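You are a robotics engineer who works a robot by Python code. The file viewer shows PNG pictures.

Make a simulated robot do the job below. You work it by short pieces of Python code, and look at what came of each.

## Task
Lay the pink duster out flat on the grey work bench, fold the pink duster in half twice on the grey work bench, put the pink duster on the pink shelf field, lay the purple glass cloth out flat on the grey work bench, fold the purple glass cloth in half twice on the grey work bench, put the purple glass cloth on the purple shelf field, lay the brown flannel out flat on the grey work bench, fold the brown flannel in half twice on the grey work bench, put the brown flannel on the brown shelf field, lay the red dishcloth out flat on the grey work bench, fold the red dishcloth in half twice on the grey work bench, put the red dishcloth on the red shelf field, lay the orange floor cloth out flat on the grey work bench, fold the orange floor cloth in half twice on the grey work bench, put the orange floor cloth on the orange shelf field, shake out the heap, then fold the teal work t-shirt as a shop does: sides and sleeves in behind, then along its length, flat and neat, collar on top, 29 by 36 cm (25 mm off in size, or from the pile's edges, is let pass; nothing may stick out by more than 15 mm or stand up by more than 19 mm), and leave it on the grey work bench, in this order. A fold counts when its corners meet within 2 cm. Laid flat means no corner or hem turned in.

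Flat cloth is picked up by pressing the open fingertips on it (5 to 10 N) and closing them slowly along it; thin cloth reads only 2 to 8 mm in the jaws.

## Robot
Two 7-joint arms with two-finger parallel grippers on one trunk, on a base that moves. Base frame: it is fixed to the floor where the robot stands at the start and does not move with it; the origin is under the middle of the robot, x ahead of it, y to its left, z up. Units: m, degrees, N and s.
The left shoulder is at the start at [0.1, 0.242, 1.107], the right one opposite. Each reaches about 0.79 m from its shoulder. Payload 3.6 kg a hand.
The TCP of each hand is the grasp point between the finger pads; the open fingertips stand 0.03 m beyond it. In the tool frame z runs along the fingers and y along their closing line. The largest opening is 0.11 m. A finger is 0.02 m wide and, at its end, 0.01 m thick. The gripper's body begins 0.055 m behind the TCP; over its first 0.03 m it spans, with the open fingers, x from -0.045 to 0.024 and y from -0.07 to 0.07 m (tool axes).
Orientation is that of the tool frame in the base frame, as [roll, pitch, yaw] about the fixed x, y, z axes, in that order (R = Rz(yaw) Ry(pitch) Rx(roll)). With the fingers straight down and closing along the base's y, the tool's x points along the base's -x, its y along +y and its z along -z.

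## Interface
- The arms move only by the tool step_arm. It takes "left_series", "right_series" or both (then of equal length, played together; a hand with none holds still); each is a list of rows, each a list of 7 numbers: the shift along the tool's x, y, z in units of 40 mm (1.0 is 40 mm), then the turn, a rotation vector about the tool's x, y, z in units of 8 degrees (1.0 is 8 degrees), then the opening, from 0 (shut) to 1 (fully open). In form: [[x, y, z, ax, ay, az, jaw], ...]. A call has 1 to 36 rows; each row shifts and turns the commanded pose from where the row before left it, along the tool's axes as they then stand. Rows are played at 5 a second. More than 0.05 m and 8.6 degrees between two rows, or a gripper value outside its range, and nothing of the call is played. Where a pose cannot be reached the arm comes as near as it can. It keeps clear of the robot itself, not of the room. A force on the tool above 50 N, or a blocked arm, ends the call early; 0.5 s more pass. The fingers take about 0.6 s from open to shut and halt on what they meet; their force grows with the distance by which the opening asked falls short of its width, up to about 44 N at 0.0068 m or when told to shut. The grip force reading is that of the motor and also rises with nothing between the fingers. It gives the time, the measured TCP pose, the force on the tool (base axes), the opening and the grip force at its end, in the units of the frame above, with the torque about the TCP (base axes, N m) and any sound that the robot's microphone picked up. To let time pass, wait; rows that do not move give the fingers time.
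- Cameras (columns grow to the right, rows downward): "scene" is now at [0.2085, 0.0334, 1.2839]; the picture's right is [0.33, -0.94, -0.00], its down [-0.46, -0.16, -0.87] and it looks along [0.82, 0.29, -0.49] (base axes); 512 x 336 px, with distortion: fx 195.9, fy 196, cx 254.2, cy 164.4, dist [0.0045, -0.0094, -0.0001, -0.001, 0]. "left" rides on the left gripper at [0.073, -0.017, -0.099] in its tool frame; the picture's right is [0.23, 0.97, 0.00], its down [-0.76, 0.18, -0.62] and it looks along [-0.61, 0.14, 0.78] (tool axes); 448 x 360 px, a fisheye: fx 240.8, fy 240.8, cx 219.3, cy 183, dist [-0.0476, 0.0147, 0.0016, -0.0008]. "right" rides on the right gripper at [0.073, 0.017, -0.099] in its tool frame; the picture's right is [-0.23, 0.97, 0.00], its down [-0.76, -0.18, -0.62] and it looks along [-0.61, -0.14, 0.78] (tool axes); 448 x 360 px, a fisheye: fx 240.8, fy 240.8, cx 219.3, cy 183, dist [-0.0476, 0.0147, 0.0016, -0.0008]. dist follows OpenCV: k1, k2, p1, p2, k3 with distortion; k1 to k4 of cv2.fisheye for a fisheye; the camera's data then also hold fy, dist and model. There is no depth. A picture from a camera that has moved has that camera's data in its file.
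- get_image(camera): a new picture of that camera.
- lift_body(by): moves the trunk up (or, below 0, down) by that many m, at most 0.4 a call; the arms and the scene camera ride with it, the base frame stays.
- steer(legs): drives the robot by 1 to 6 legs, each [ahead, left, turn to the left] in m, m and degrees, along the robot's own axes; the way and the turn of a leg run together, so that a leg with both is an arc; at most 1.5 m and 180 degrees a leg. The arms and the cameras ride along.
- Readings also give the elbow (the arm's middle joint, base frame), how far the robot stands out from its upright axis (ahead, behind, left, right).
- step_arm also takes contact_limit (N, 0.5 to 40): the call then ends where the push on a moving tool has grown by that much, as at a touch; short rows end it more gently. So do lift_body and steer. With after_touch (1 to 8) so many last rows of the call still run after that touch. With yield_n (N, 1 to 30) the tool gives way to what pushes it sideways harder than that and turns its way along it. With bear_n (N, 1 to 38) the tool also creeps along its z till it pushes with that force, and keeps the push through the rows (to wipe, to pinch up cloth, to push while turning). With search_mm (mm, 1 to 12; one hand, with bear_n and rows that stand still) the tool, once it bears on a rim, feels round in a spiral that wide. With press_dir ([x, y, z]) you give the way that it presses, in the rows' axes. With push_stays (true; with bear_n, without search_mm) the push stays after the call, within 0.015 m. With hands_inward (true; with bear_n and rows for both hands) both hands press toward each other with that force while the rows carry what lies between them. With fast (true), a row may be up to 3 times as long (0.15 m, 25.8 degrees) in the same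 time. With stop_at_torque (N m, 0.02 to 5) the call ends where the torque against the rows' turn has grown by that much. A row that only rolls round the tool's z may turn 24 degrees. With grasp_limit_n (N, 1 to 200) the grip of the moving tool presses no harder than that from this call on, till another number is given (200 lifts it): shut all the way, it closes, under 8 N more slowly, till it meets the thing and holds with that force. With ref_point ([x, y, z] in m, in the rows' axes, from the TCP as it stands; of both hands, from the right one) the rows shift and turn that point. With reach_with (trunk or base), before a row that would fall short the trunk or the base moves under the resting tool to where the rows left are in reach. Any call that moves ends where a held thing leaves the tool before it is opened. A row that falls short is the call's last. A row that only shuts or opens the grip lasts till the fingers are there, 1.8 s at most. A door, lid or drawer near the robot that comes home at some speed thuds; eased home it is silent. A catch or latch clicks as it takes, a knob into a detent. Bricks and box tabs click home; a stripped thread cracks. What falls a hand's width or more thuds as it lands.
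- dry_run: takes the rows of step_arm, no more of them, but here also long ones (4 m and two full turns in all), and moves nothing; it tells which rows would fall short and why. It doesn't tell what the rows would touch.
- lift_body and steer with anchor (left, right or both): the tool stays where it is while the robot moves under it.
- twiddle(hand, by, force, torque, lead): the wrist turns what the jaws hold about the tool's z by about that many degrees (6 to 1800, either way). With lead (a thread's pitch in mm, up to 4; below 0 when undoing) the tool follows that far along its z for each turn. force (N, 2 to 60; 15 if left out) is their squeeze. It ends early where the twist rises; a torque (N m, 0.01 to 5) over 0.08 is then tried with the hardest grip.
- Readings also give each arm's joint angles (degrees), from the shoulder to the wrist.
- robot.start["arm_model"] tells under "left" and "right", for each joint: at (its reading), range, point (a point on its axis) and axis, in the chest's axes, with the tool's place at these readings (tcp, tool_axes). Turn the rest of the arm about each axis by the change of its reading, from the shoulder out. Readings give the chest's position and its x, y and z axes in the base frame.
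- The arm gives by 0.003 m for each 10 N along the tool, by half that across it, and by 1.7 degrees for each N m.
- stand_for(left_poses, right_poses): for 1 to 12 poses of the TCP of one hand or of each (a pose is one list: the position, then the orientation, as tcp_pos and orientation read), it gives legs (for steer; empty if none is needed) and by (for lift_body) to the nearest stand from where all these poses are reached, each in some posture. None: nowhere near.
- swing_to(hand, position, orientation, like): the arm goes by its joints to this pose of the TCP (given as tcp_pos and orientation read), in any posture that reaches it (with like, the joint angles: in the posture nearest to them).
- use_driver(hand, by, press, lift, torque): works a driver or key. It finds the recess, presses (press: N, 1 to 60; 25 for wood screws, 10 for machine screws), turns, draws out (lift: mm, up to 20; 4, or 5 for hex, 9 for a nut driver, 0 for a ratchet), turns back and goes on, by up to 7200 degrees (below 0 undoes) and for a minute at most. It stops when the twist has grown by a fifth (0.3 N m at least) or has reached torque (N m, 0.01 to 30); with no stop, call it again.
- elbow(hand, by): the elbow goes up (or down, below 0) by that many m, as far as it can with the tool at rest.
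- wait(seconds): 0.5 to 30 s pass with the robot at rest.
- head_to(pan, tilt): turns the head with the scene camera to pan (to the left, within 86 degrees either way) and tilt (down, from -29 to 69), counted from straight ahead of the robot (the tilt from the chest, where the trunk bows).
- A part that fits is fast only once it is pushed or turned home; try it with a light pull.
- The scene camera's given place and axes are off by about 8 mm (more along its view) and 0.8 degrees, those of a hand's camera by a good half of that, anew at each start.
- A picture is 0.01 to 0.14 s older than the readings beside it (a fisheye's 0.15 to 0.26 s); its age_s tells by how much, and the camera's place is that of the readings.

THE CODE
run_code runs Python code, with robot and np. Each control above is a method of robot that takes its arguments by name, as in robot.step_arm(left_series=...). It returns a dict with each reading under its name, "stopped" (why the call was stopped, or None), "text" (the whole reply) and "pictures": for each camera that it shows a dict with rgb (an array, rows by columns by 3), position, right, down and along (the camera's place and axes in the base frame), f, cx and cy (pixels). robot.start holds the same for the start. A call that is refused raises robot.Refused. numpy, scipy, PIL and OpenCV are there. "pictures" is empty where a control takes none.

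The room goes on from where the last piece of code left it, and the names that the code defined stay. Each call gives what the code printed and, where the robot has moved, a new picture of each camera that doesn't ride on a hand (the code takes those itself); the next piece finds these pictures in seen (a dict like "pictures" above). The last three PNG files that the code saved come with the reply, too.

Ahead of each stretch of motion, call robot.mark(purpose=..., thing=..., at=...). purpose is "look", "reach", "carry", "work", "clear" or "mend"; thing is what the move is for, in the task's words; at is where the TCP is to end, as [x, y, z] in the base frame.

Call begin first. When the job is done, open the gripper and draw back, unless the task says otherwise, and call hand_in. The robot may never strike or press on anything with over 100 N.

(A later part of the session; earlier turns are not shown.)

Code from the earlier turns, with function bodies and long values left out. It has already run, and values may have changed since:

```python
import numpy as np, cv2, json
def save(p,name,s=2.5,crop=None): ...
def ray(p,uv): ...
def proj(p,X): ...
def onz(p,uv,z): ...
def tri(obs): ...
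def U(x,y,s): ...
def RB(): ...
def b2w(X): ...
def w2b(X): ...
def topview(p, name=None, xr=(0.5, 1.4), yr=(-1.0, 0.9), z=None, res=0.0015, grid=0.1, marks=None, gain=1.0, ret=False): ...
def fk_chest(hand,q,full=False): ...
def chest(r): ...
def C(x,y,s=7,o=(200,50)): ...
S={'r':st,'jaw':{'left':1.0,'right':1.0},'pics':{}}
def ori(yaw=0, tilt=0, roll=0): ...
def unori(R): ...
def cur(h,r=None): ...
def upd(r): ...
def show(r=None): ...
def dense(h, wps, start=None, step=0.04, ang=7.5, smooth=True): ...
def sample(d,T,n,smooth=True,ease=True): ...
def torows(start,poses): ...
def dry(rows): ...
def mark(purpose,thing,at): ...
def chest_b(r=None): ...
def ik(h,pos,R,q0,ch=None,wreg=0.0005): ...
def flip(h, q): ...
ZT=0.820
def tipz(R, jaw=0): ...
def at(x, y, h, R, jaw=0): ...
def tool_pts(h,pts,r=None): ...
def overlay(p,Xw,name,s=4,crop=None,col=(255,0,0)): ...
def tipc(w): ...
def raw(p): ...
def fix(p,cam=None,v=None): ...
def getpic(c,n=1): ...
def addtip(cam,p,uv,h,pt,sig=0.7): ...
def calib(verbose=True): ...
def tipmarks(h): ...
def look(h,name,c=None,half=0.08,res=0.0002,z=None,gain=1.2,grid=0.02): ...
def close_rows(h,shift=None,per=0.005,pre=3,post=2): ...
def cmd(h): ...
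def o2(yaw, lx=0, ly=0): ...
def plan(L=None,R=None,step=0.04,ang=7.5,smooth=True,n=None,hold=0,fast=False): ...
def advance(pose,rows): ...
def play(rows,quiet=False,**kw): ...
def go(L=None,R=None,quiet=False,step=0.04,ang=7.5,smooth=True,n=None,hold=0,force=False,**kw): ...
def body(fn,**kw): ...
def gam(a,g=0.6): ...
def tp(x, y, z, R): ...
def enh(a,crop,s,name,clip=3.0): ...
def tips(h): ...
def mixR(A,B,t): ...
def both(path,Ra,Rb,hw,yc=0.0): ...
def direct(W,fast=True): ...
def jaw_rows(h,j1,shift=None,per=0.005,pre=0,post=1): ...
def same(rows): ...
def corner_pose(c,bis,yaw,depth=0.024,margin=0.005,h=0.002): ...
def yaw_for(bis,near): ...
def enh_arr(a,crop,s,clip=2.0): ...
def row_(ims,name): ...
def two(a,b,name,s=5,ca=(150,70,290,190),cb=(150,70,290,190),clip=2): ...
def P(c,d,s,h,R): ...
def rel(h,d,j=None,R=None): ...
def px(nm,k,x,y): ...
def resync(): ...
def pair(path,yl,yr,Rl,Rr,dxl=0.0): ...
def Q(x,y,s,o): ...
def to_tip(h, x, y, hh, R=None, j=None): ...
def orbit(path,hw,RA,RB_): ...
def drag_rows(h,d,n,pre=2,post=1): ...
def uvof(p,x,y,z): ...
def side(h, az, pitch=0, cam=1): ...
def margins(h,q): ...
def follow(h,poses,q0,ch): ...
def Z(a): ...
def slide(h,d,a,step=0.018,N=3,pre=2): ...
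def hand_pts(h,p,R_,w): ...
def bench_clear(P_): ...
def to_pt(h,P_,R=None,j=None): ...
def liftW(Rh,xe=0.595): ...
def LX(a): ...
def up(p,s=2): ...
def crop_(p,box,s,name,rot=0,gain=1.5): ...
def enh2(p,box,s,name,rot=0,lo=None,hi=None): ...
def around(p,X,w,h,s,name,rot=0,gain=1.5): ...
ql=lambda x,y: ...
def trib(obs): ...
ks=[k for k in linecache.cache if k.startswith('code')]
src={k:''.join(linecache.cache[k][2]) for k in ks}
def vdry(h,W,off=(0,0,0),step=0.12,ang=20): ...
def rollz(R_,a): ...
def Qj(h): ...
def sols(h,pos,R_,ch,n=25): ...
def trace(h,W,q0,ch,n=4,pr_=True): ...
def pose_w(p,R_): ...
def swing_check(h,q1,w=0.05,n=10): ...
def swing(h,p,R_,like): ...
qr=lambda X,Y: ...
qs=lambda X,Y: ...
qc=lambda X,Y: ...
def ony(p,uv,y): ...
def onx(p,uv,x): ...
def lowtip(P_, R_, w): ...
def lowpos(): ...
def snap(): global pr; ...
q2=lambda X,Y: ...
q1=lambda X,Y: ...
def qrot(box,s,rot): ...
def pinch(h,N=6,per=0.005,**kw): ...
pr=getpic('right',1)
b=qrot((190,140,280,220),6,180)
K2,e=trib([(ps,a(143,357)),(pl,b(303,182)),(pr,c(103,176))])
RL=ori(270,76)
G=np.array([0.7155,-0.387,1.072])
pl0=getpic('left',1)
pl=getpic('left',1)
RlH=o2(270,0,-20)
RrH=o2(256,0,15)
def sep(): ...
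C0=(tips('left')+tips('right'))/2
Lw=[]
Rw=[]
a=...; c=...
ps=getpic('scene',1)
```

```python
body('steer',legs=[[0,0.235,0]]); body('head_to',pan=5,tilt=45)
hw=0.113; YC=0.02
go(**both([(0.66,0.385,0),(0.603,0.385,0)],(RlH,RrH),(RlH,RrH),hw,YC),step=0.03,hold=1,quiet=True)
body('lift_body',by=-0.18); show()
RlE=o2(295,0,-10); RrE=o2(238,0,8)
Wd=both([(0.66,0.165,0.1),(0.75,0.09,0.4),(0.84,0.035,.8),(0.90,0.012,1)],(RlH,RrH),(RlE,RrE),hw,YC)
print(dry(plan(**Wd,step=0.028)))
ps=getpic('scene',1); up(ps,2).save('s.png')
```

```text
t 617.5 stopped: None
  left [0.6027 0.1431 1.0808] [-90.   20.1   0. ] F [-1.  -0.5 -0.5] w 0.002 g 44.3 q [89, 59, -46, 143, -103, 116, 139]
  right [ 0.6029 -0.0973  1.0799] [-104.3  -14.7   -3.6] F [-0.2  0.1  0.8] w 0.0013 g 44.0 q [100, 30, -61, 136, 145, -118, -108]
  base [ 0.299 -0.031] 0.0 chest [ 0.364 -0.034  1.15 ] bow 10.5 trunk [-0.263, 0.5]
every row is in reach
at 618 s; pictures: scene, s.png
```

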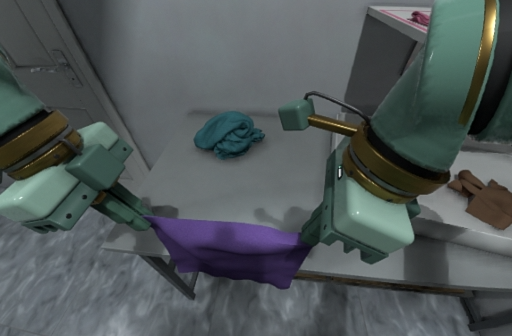

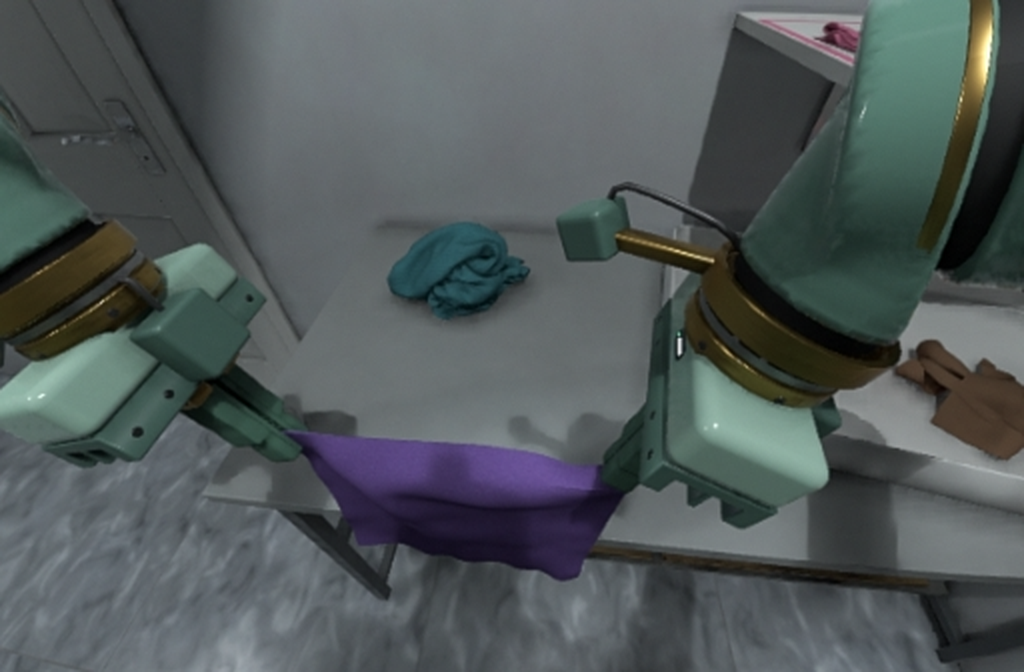

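```python
Wd=both([(0.622,0.20,0),(0.665,0.16,0.1),(0.75,0.09,0.4),(0.84,0.035,.8),(0.895,0.012,1)],(RlH,RrH),(RlE,RrE),hw,YC)
mark('carry','purple glass cloth',Wd['R'][-1][0])
go(**Wd,step=0.028,hold=2)
ps=getpic('scene',2); topview(ps,'t.png',gain=1.3,xr=(0.58,1.0),yr=(-0.2,0.25),res=0.0005,grid=0.05)
pl=getpic('left',2); pr=getpic('right',2); two(pl,pr,'two.png',s=4,ca=(140,50,320,220),cb=(140,50,320,220))
```

```text
t 621.4 stopped: None
  left [0.8939 0.14   0.8614] [-64.9   9.   -4.1] F [0.  0.4 0.3] w 0.0021 g 44.1 q [80, 29, -73, 71, -133, 102, 122]
  right [ 0.8944 -0.0995  0.8612] [-122.4   -6.4   -4.4] F [-0.7 -0.8  0.6] w 0.0013 g 44.1 q [73, 10, -58, 63, 98, -116, -156]
  base [ 0.299 -0.031] 0.0 chest [ 0.364 -0.034  1.15 ] bow 10.5 trunk [-0.263, 0.5]
at 621 s; pictures: scene, t.png, two.png
```

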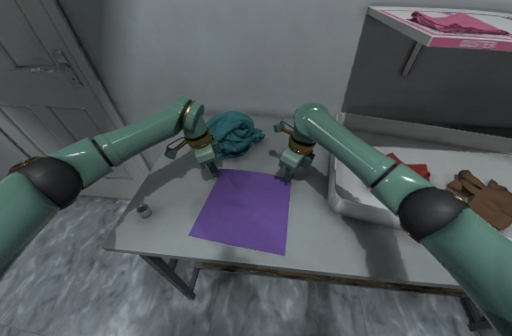

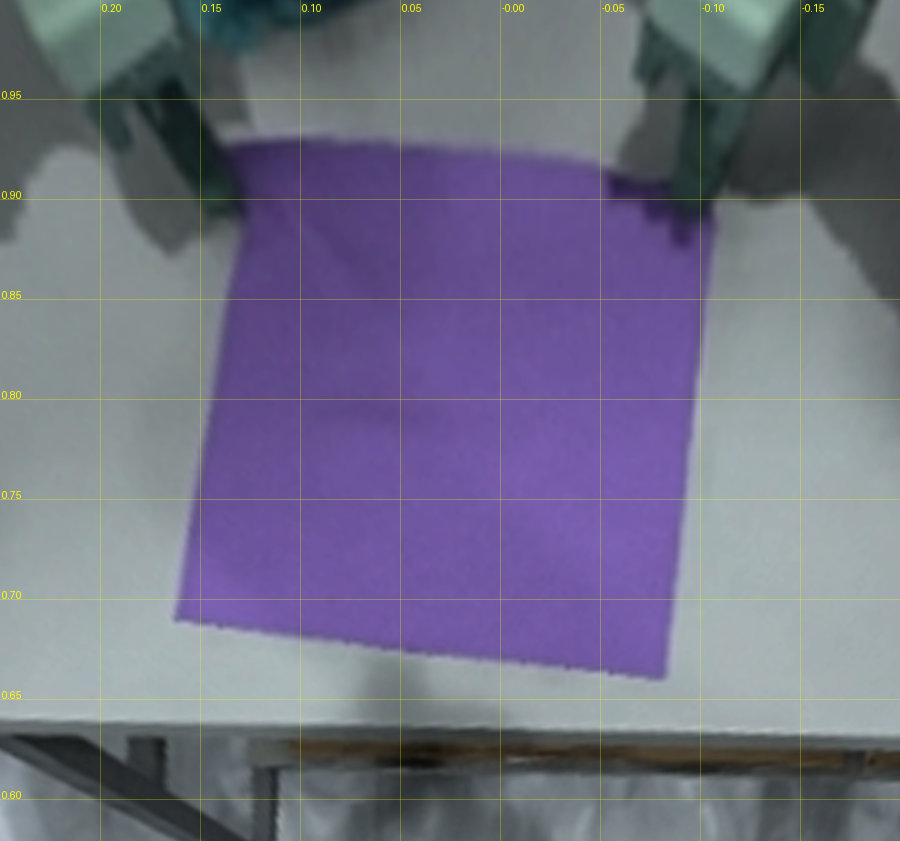

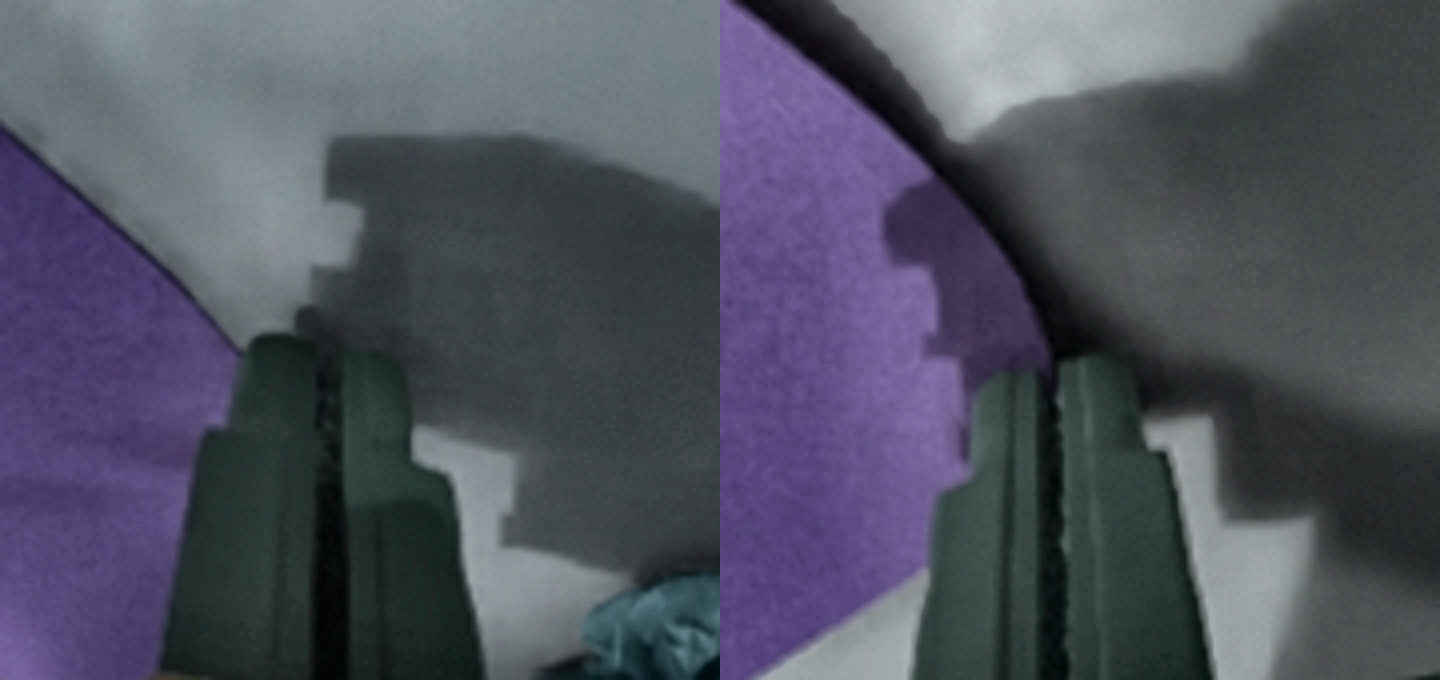

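```python
mark('clear','purple glass cloth',[0.88,-0.13,0.91])
go(L=[rel('left',[0,0,-0.002],0.14)],R=[rel('right',[0,0,-0.002],0.14)],hold=1,quiet=True)
go(L=[rel('left',[0.028,0.016,-0.002],0.14),rel('left',[0.032,0.022,0.02],0.2),(at(0.86,0.17,0.06,o2(280)),o2(280),0.3)],
   R=[rel('right',[0.022,-0.02,-0.002],0.14),rel('right',[0.026,-0.026,0.02],0.2),(at(0.86,-0.125,0.06,o2(205)),o2(205),0.3)],step=0.018,hold=2)
ps=getpic('scene',4); topview(ps,'t.png',gain=1.3,xr=(0.58,1.0),yr=(-0.2,0.25),res=0.0005,grid=0.05)
pl=getpic('left',2); pr=getpic('right',2); two(pl,pr,'two.png',s=3,ca=(100,20,360,240),cb=(100,20,360,240))
```

```text
t 624.5 stopped: None
  left [0.8597 0.1705 0.9084] [-80.1  -0.1   0.1] F [-0.  -0.4 -0.6] w 0.0331 g 0.1 q [89, 36, -81, 86, -136, 111, 112]
  right [ 0.8591 -0.1289  0.9088] [-1.553e+02  1.000e-01  1.000e-01] F [0.1 0.3 0.1] w 0.0326 g 0.2 q [80, 18, -66, 79, 113, -128, -104]
  base [ 0.299 -0.031] 0.0 chest [ 0.365 -0.034  1.15 ] bow 10.5 trunk [-0.263, 0.5]
at 625 s; pictures: scene, t.png, two.png
```

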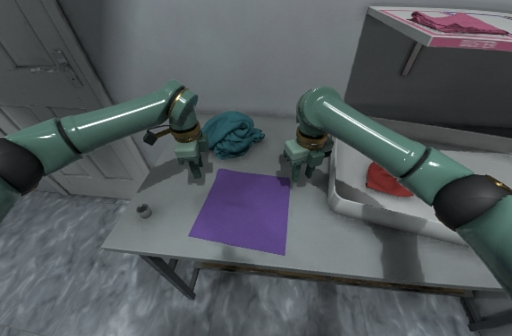

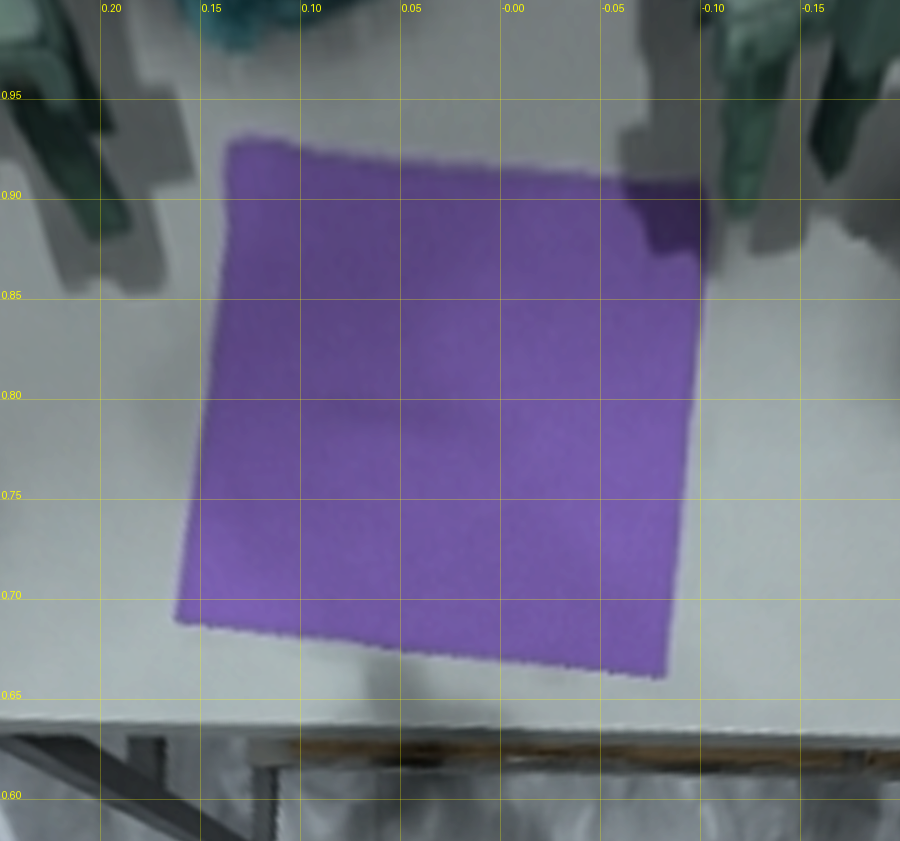

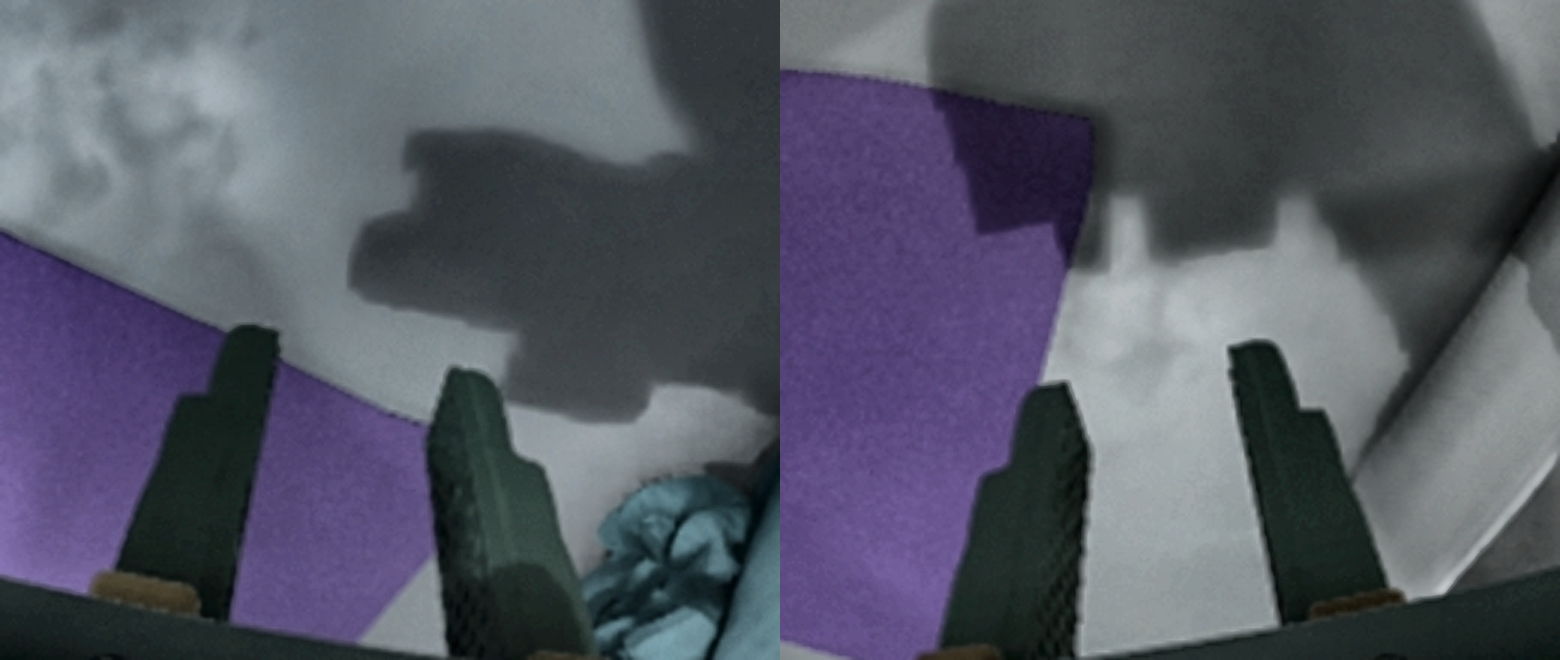

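```python
rot=-7.0
Rl=o2(270+rot); Rr=o2(90+rot); j=0.034/0.11
gl=np.array([0.8105,0.128]); gr=np.array([0.7865,-0.075])
mark('reach','purple glass cloth',at(*gr,0.002,Rr))
go(L=[(at(0.835,0.15,0.06,o2(272)),o2(272),j),(at(*gl,0.05,Rl),Rl,j)],R=[(at(0.82,-0.10,0.075,o2(145)),o2(145),j),(at(*gr,0.05,Rr),Rr,j)],hold=1)
pl=getpic('left',4); pr=getpic('right',4); ps=getpic('scene',4)
a=topview(pl,None,xr=(0.64,0.98),yr=(0.04,0.22),res=0.0003,grid=0.02,gain=1.4,z=ZT+0.001,marks=tipmarks('left'))
b=topview(pr,None,xr=(0.62,0.96),yr=(-0.17,0.01),res=0.0003,grid=0.02,gain=1.4,z=ZT+0.001,marks=tipmarks('right'))
row_([a,b],'two.png')
```

```text
t 628.4 stopped: None
  left [0.8094 0.1277 0.8992] [-96.9  -0.4   0. ] F [-0.3 -0.1  0.9] w 0.0331 g 0.0 q [88, 36, -84, 98, -136, 111, 109]
  right [ 0.7863 -0.0775  0.8981] [82.5 -0.4  0.1] F [ 0.3 -1.3  0.1] w 0.0337 g 0.2 q [94, 18, -91, 94, 117, -106, 26]
  base [ 0.299 -0.031] 0.0 chest [ 0.365 -0.035  1.15 ] bow 10.6 trunk [-0.263, 0.5]
at 628 s; pictures: scene, two.png
```

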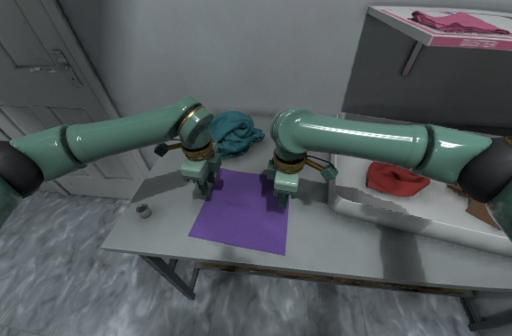

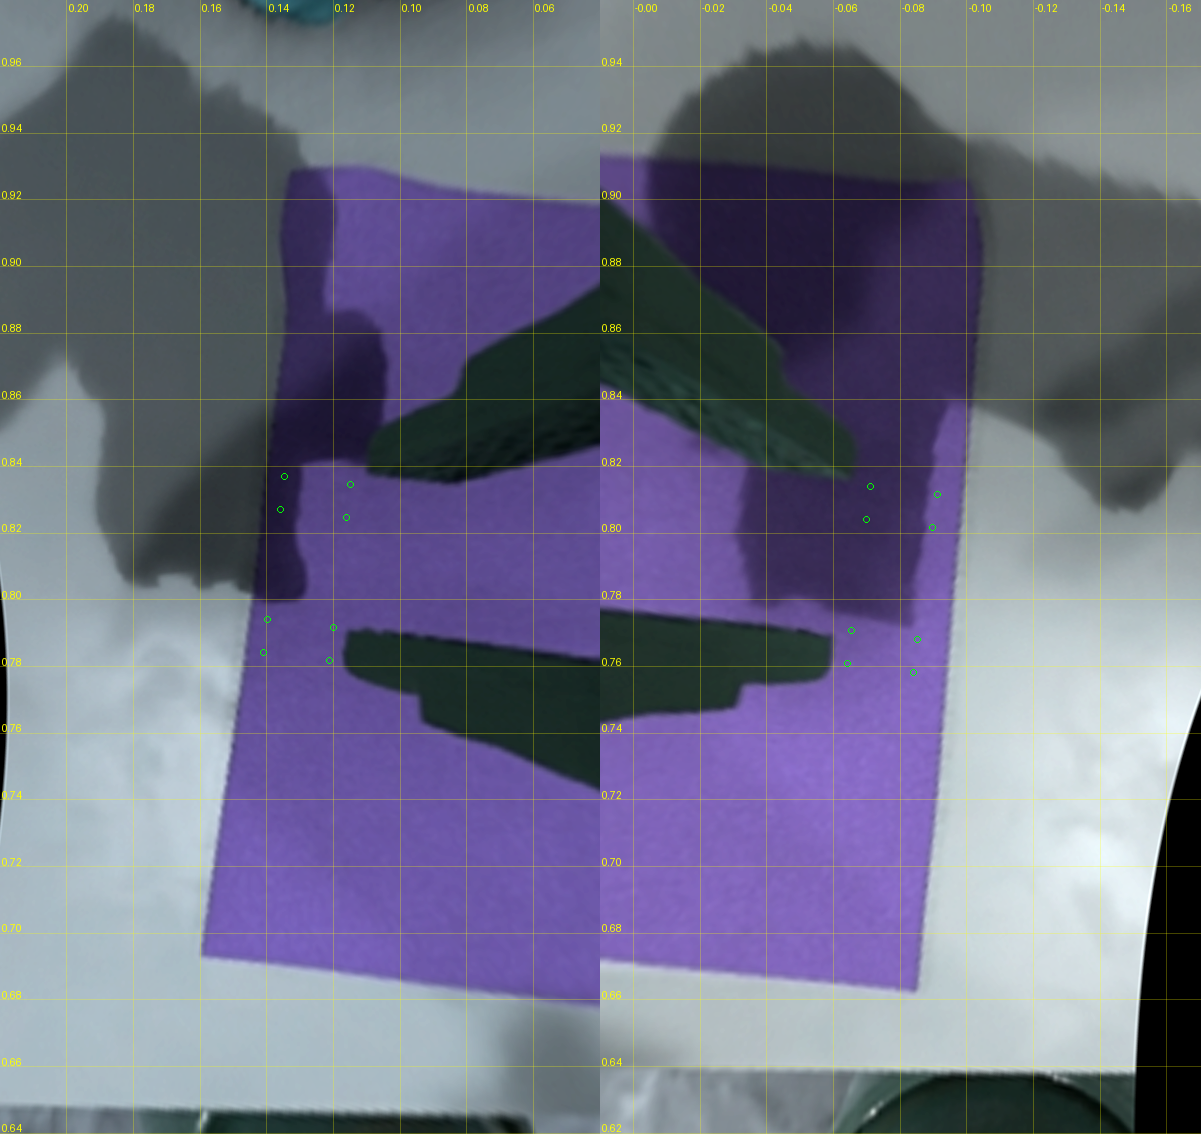

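```python
j=0.0325/0.11
gl=np.array([0.810,0.124]); gr=np.array([0.787,-0.0755])
go(L=[to_tip('left',*gl,0.004,Rl,j)],R=[to_tip('right',*gr,0.004,Rr,j)],step=0.025,hold=1,quiet=True)
print(tips('left'),tips('right'))
mark('work','purple glass cloth',at(*gr,0.001,Rr))
play(same({h:close_rows(h,pre=3,post=2) for h in('left','right')}),bear_n=8)
pl=getpic('left',3); pr=getpic('right',3); ps=getpic('scene',4)
two(pl,pr,'two.png',s=4,ca=(130,60,310,220),cb=(130,60,310,220),clip=2)
topview(ps,'t.png',gain=1.3,xr=(0.62,0.98),yr=(-0.16,0.22),res=0.0005,grid=0.05)
```

```text
[0.81129814 0.1261344  0.82280073] [ 0.7864439  -0.07402277  0.82440114]
t 632.4 stopped: stopped in row 7 (left hand): the held thing left the tool; the commanded pose is now the measured one
  left [0.8126 0.1257 0.8512] [-96.9  -0.2  -0.1] F [ 0.3 -0.5  2.2] w 0.0136 g 3.1 q [83, 35, -84, 95, -138, 105, 110]
  right [ 0.7871 -0.075   0.852 ] [82.7 -0.5  0.3] F [0.4 0.6 1.6] w 0.01 g 0.4 q [88, 17, -92, 90, 110, -102, 23]
  base [ 0.299 -0.031] 0.0 chest [ 0.365 -0.035  1.15 ] bow 10.6 trunk [-0.262, 0.501]
  ! stopped in row 7 (left hand): the held thing left the tool; the commanded pose is now the measured one
at 632 s; pictures: scene, two.png, t.png
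```

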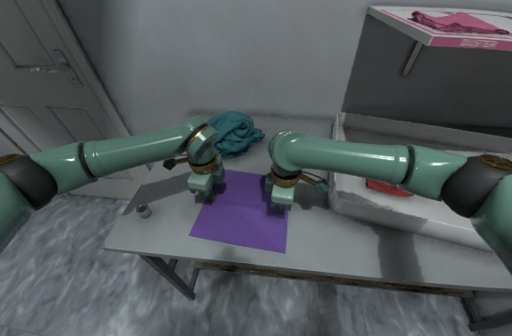

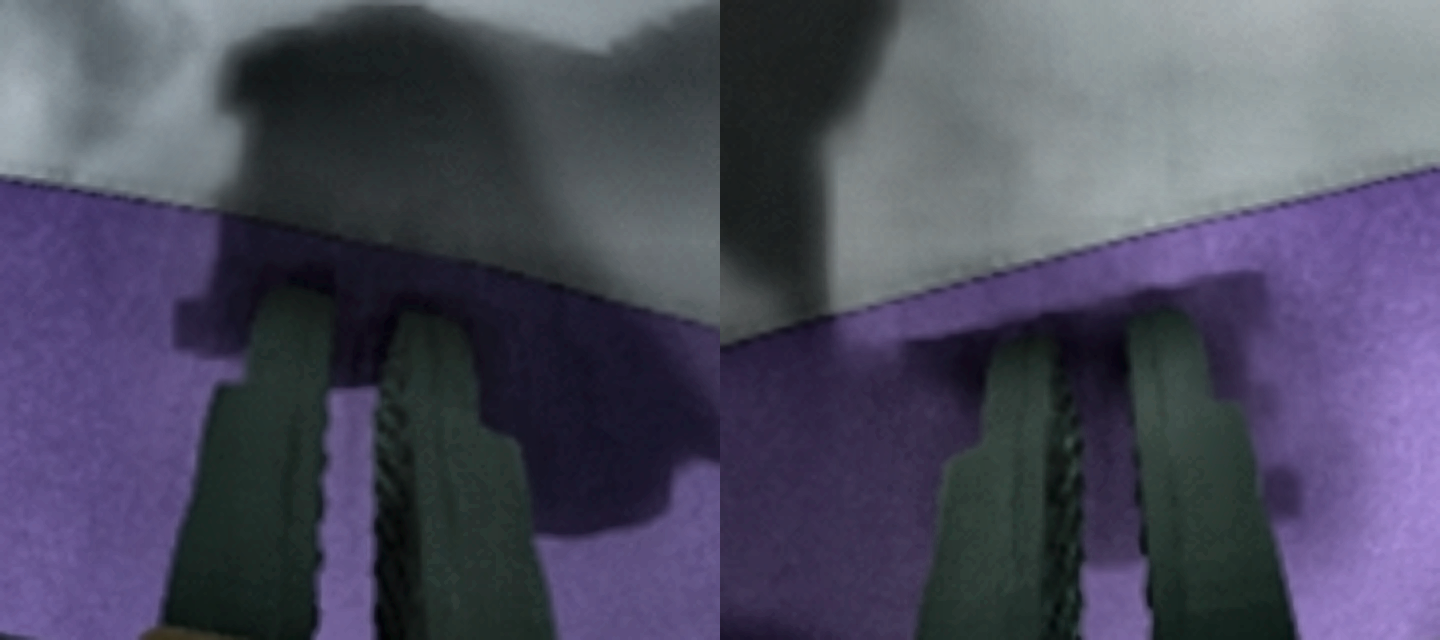

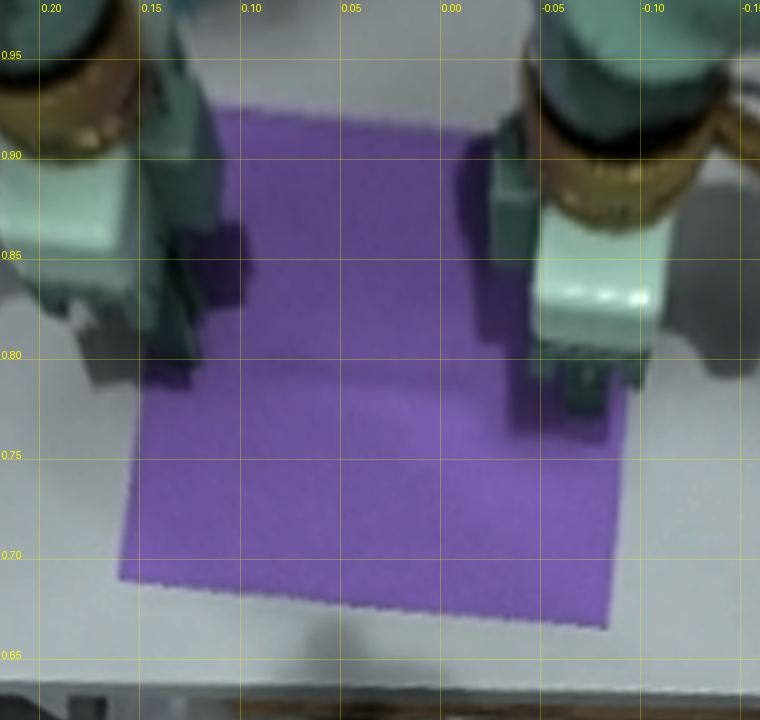

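```python
j=0.034/0.11
mark('mend','purple glass cloth',at(*gr,0.001,Rr))
go(L=[rel('left',[0,0,0.008]),to_tip('left',*gl,0.009,Rl,j)],R=[rel('right',[0,0,0.008]),to_tip('right',gr[0]+0.002,gr[1],0.009,Rr,j)],step=0.02,hold=1,quiet=True)
ps=getpic('scene',4); topview(ps,'t0.png',gain=1.3,xr=(0.62,0.98),yr=(-0.16,0.22),res=0.0005,grid=0.05)
go(L=[to_tip('left',*gl,0.003,Rl,j)],R=[to_tip('right',gr[0]+0.001,gr[1],0.003,Rr,j)],step=0.02,hold=1,quiet=True)
r=play({h:[[0,0,0,0,0,0,j]]*5 for h in('left','right')},bear_n=10)
print(r['text'][-900:])
pl=getpic('left',3); pr=getpic('right',3)
two(pl,pr,'two.png',s=4,ca=(130,60,310,220),cb=(130,60,310,220),clip=2)
```

```text
t 635.3 stopped: None
  left [0.8096 0.1235 0.8517] [-97.   -0.1   0. ] F [ 1.5  1.5 10.5] w 0.034 g 0.1 q [83, 34, -84, 95, -138, 105, 110]
  right [ 0.7874 -0.0772  0.8512] [82.9  0.2  0. ] F [-1.3 -1.2 10.2] w 0.0344 g 0.0 q [88, 18, -92, 91, 109, -102, 22]
  base [ 0.3   -0.031] 0.0 chest [ 0.363 -0.035  1.149] bow 10.5 trunk [-0.262, 0.501]
p_width: 0.034
left_finger_force: 0.1
left_joint angles: [82.7, 34.4, -84.3, 95.4, -138.5, 105.4, 110.4]
left_elbow: [0.258, 0.6916, 1.0639]
right_tcp_pos: [0.6497, 0.4515, 0.8512]
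right_orientation: [180.0, 0.2, -56.7]
right_force: [-0.2, -1.8, 10.2]
right_mean force: [0.28, -0.7, 8.42]
right_wrist_torque: [-0.09, 0.01, 0.02]
right_grip_width: 0.0344
right_finger_force: 0.0
right_joint angles: [87.7, 18.0, -92.0, 91.0, 109.0, -101.5, 22.3]
right_elbow: [0.7427, 0.1771, 1.0755]
left joints allow a turn about the tool's z of: [290.0, -80.0]
right joints allow a turn about the tool's z of: [180.0, -200.0]
trunk travel left (down, up): [-0.262, 0.501]
robot x, y, heading: [0.2485, 0.1702, 40.4]
stands out: [0.571, 0.308, 0.461, 0.37]
chest position: [0.2995, 0.2085, 1.1491]
chest axes: [[0.748, 0.638, -0.1828], [-0.6489, 0.7608, 0.0001], [0.1391, 0.1186, 0.9832]]
head pan, tilt: [5.0, 45.0]
at 635 s; pictures: scene, t0.png, two.png
```

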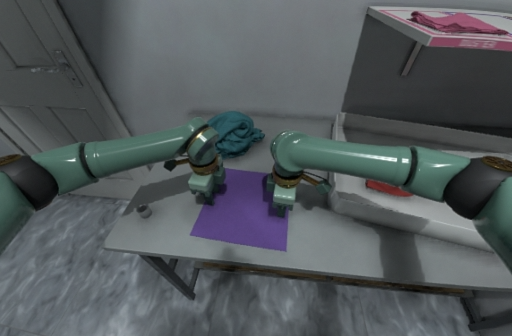

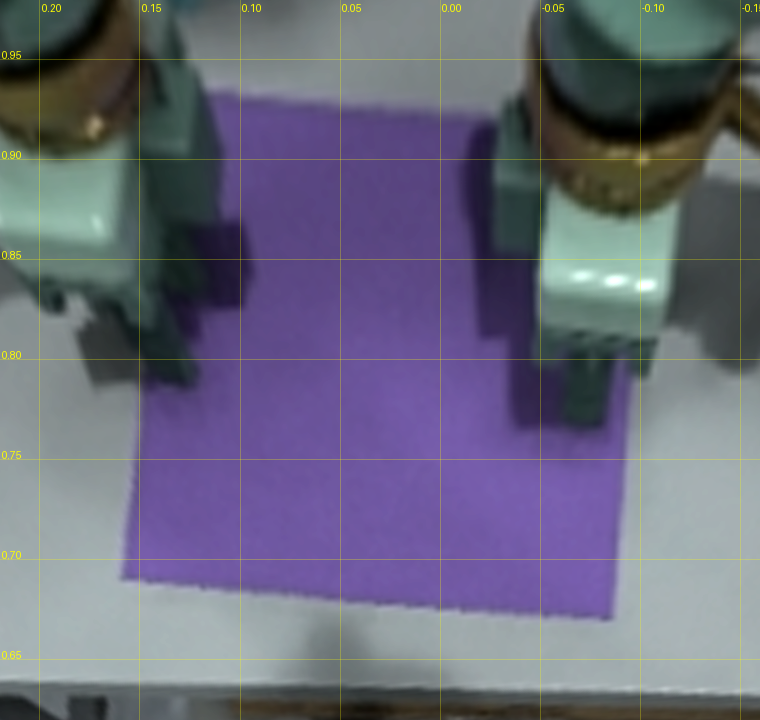

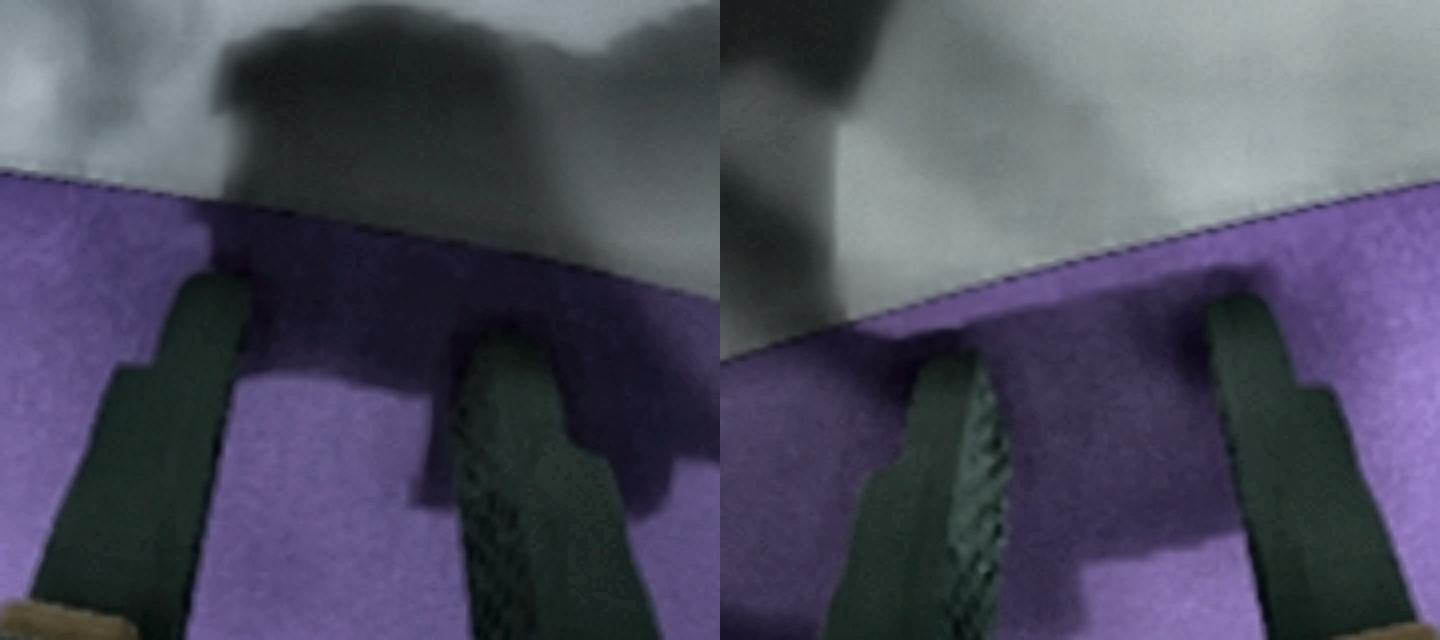

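```python
go(R=[rel('right',[0,0,0.006]),to_tip('right',0.796,-0.077,0.007,Rr,j),to_tip('right',0.796,-0.077,0.002,Rr,j)],L=[rel('left',[0,0,0.006]),to_tip('left',0.812,0.1235,0.007,Rl,j),to_tip('left',0.812,0.1235,0.002,Rl,j)],step=0.012,hold=1,quiet=True)
r=play({h:[[0,0,0,0,0,0,j]]*4+jaw_rows(h,0.018/0.11,per=0.002,pre=0,post=1) for h in('left','right')},bear_n=10)
pl=getpic('left',3); pr=getpic('right',3)
two(pl,pr,'two.png',s=4,ca=(130,60,310,220),cb=(130,60,310,220),clip=2)
ps=getpic('scene',4); topview(ps,'t0.png',gain=1.3,xr=(0.62,0.98),yr=(-0.16,0.22),res=0.0005,grid=0.05)
```

```text
t 644.6 stopped: stopped in row 11 (right hand): the held thing left the tool; the commanded pose is now the measured one
  left [0.8136 0.1238 0.8532] [-96.9   0.1  -0.1] F [ 0.4 -1.1  1.5] w 0.02 g 1.3 q [83, 34, -84, 95, -138, 105, 110]
  right [ 0.7963 -0.0771  0.8523] [82.8 -0.2 -0.1] F [ 0.2 -0.7  1.7] w 0.0204 g 2.6 q [88, 17, -92, 89, 110, -102, 21]
  base [ 0.3   -0.031] 0.0 chest [ 0.364 -0.036  1.149] bow 10.6 trunk [-0.262, 0.501]
  ! stopped in row 11 (right hand): the held thing left the tool; the commanded pose is now the measured one
at 645 s; pictures: scene, two.png, t0.png
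```

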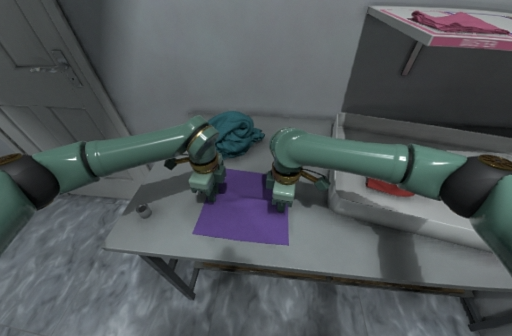

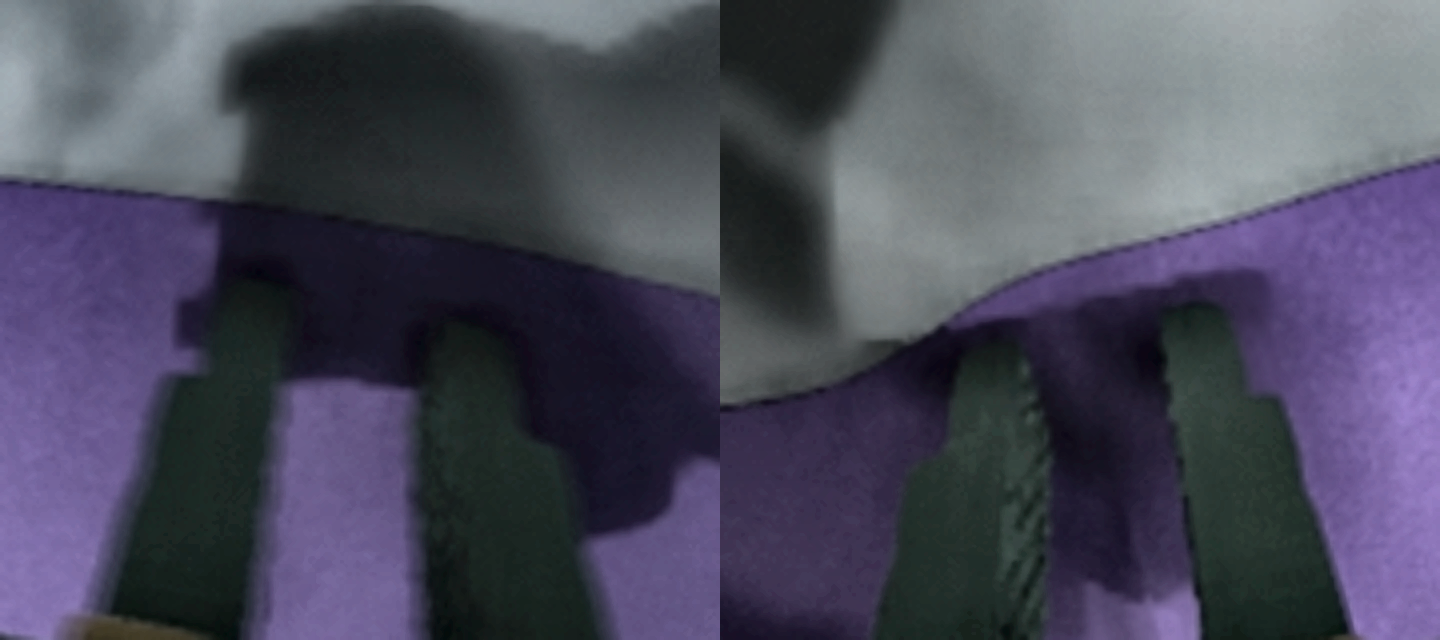

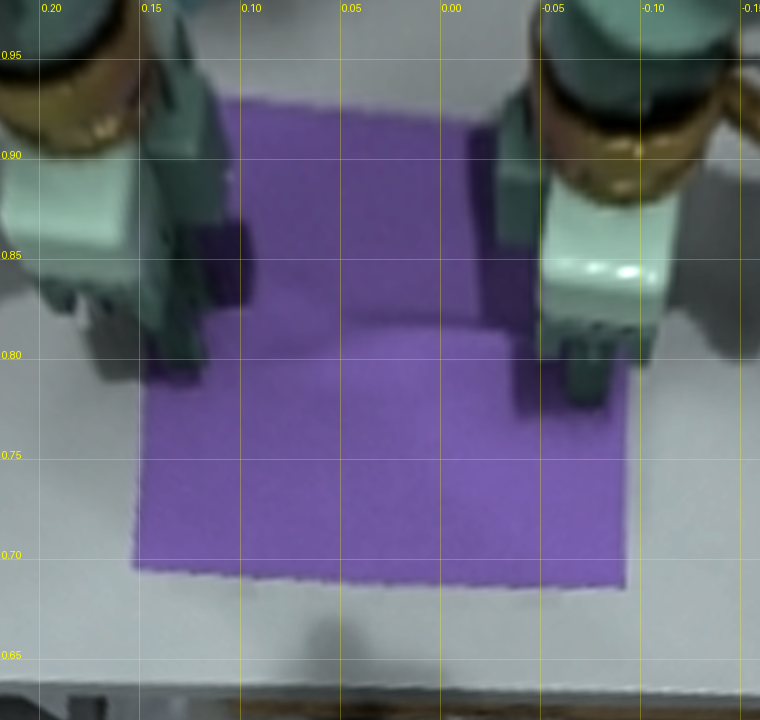

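```python
def shut(hs,N=8,per=0.004,pre=3):
    for h in hs: S['jaw'][h]=S['r'][h+'_grip_width']/0.11
    for k in range(4):
        r=play(same({h:close_rows(h,per=per,pre=pre,post=2) for h in hs}),bear_n=N,quiet=True)
        if not r['stopped']: break
        for h in hs: S['jaw'][h]=max(0.0,min(S['jaw'][h]+0.3,r[h+'_grip_width']/0.11))
        pre=2
    show(r); return r
shut(['right'])
pl=getpic('left',3); pr=getpic('right',3)
two(pl,pr,'two.png',s=4,ca=(130,60,310,220),cb=(130,60,310,220),clip=2)
ps=getpic('scene',4); topview(ps,'t0.png',gain=1.3,xr=(0.62,0.98),yr=(-0.16,0.22),res=0.0005,grid=0.05)
```

```text
t 647.6 stopped: None
  left [0.8133 0.1241 0.8533] [-96.9   0.1  -0.1] F [-0.3 -0.3  1.1] w 0.0193 g 0.1 q [83, 34, -84, 95, -138, 105, 110]
  right [ 0.7963 -0.077   0.8521] [83.1  0.3 -0.2] F [-0.7  1.   8.3] w 0.0107 g 40.5 q [88, 17, -92, 89, 109, -102, 21]
  base [ 0.299 -0.031] 0.0 chest [ 0.364 -0.035  1.15 ] bow 10.6 trunk [-0.262, 0.501]
at 648 s; pictures: scene, two.png, t0.png
```

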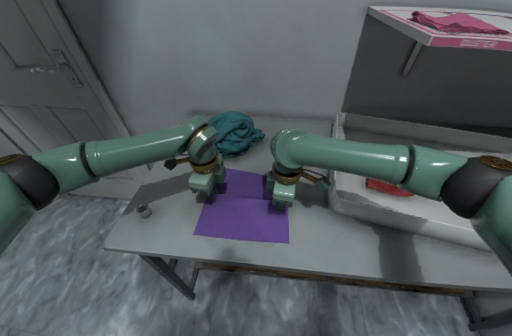

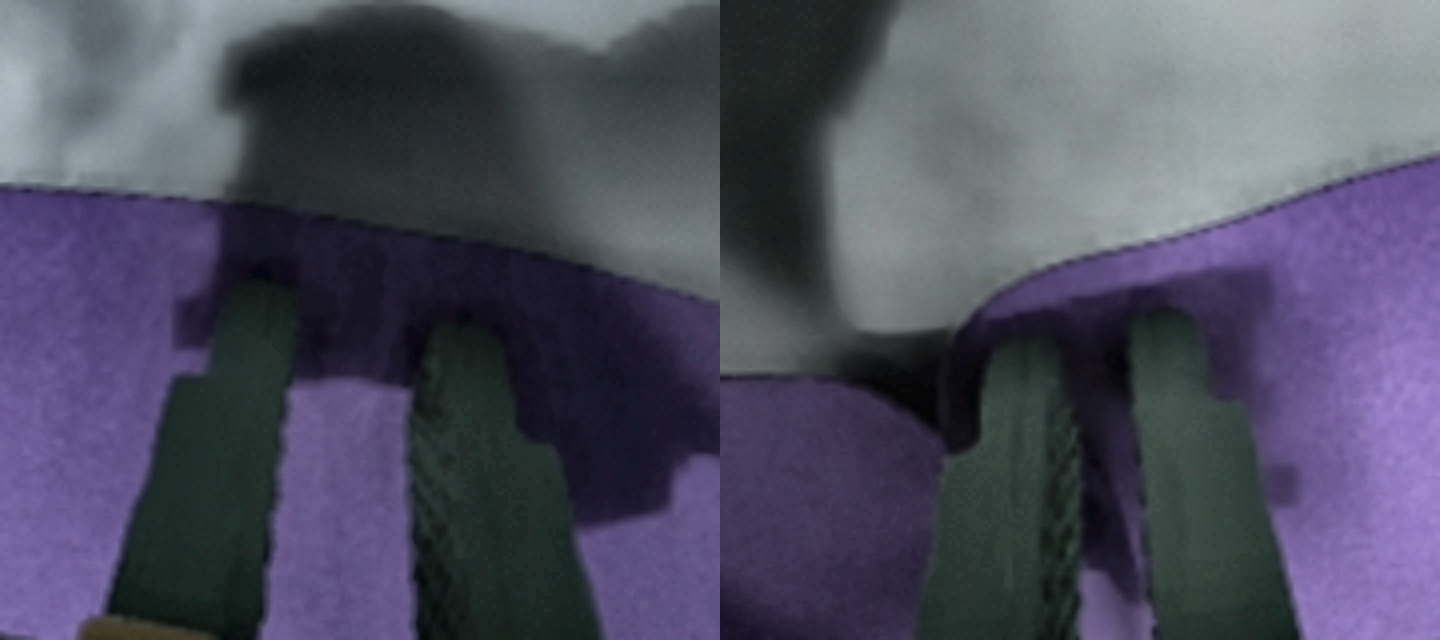

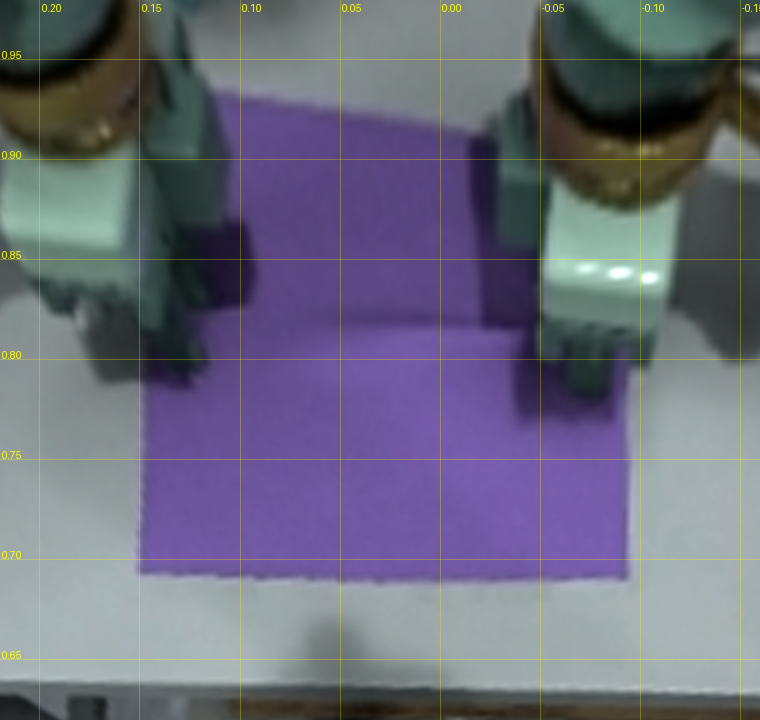

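```python
S['jaw']['right']=0.0107/0.11; S['jaw']['left']=0.0193/0.11
mark('mend','purple glass cloth',cur('right')[0])
play({'right':jaw_rows('right',0.038/0.11,per=0.006,pre=0,post=1)},bear_n=4,quiet=True)
Rl=o2(315-5); Rr=o2(45-5); j=0.03/0.11
mark('reach','purple glass cloth',at(0.91,-0.10,0.002,Rr))
go(L=[rel('left',[0,0,0.025]),(at(0.90,0.125,0.045,Rl),Rl,j)],R=[rel('right',[0,0,0.025]),(at(0.885,-0.095,0.045,Rr),Rr,j)],step=0.03,hold=1)
pl=getpic('left',4); pr=getpic('right',4); ps=getpic('scene',4)
topview(ps,'t0.png',gain=1.3,xr=(0.62,0.98),yr=(-0.16,0.22),res=0.0005,grid=0.05)
a=topview(pl,None,xr=(0.80,0.98),yr=(0.04,0.20),res=0.00025,grid=0.02,gain=1.5,z=ZT+0.001,marks=tipmarks('left'))
b=topview(pr,None,xr=(0.79,0.97),yr=(-0.17,-0.01),res=0.00025,grid=0.02,gain=1.5,z=ZT+0.001,marks=tipmarks('right'))
row_([a,b],'two.png')
```

```text
t 652.4 stopped: None
  left [0.8997 0.1247 0.8914] [-50.1  -0.1  -0.1] F [-0.2  0.1  0. ] w 0.0301 g 0.0 q [86, 24, -77, 70, -141, 113, 137]
  right [ 0.8831 -0.0949  0.8946] [40.1 -0.  -0.2] F [-0.4  0.3  0.2] w 0.0299 g 0.0 q [95, 12, -93, 66, 118, -102, 46]
  base [ 0.299 -0.031] 0.0 chest [ 0.365 -0.035  1.149] bow 10.6 trunk [-0.262, 0.501]
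at 652 s; pictures: scene, t0.png, two.png
```

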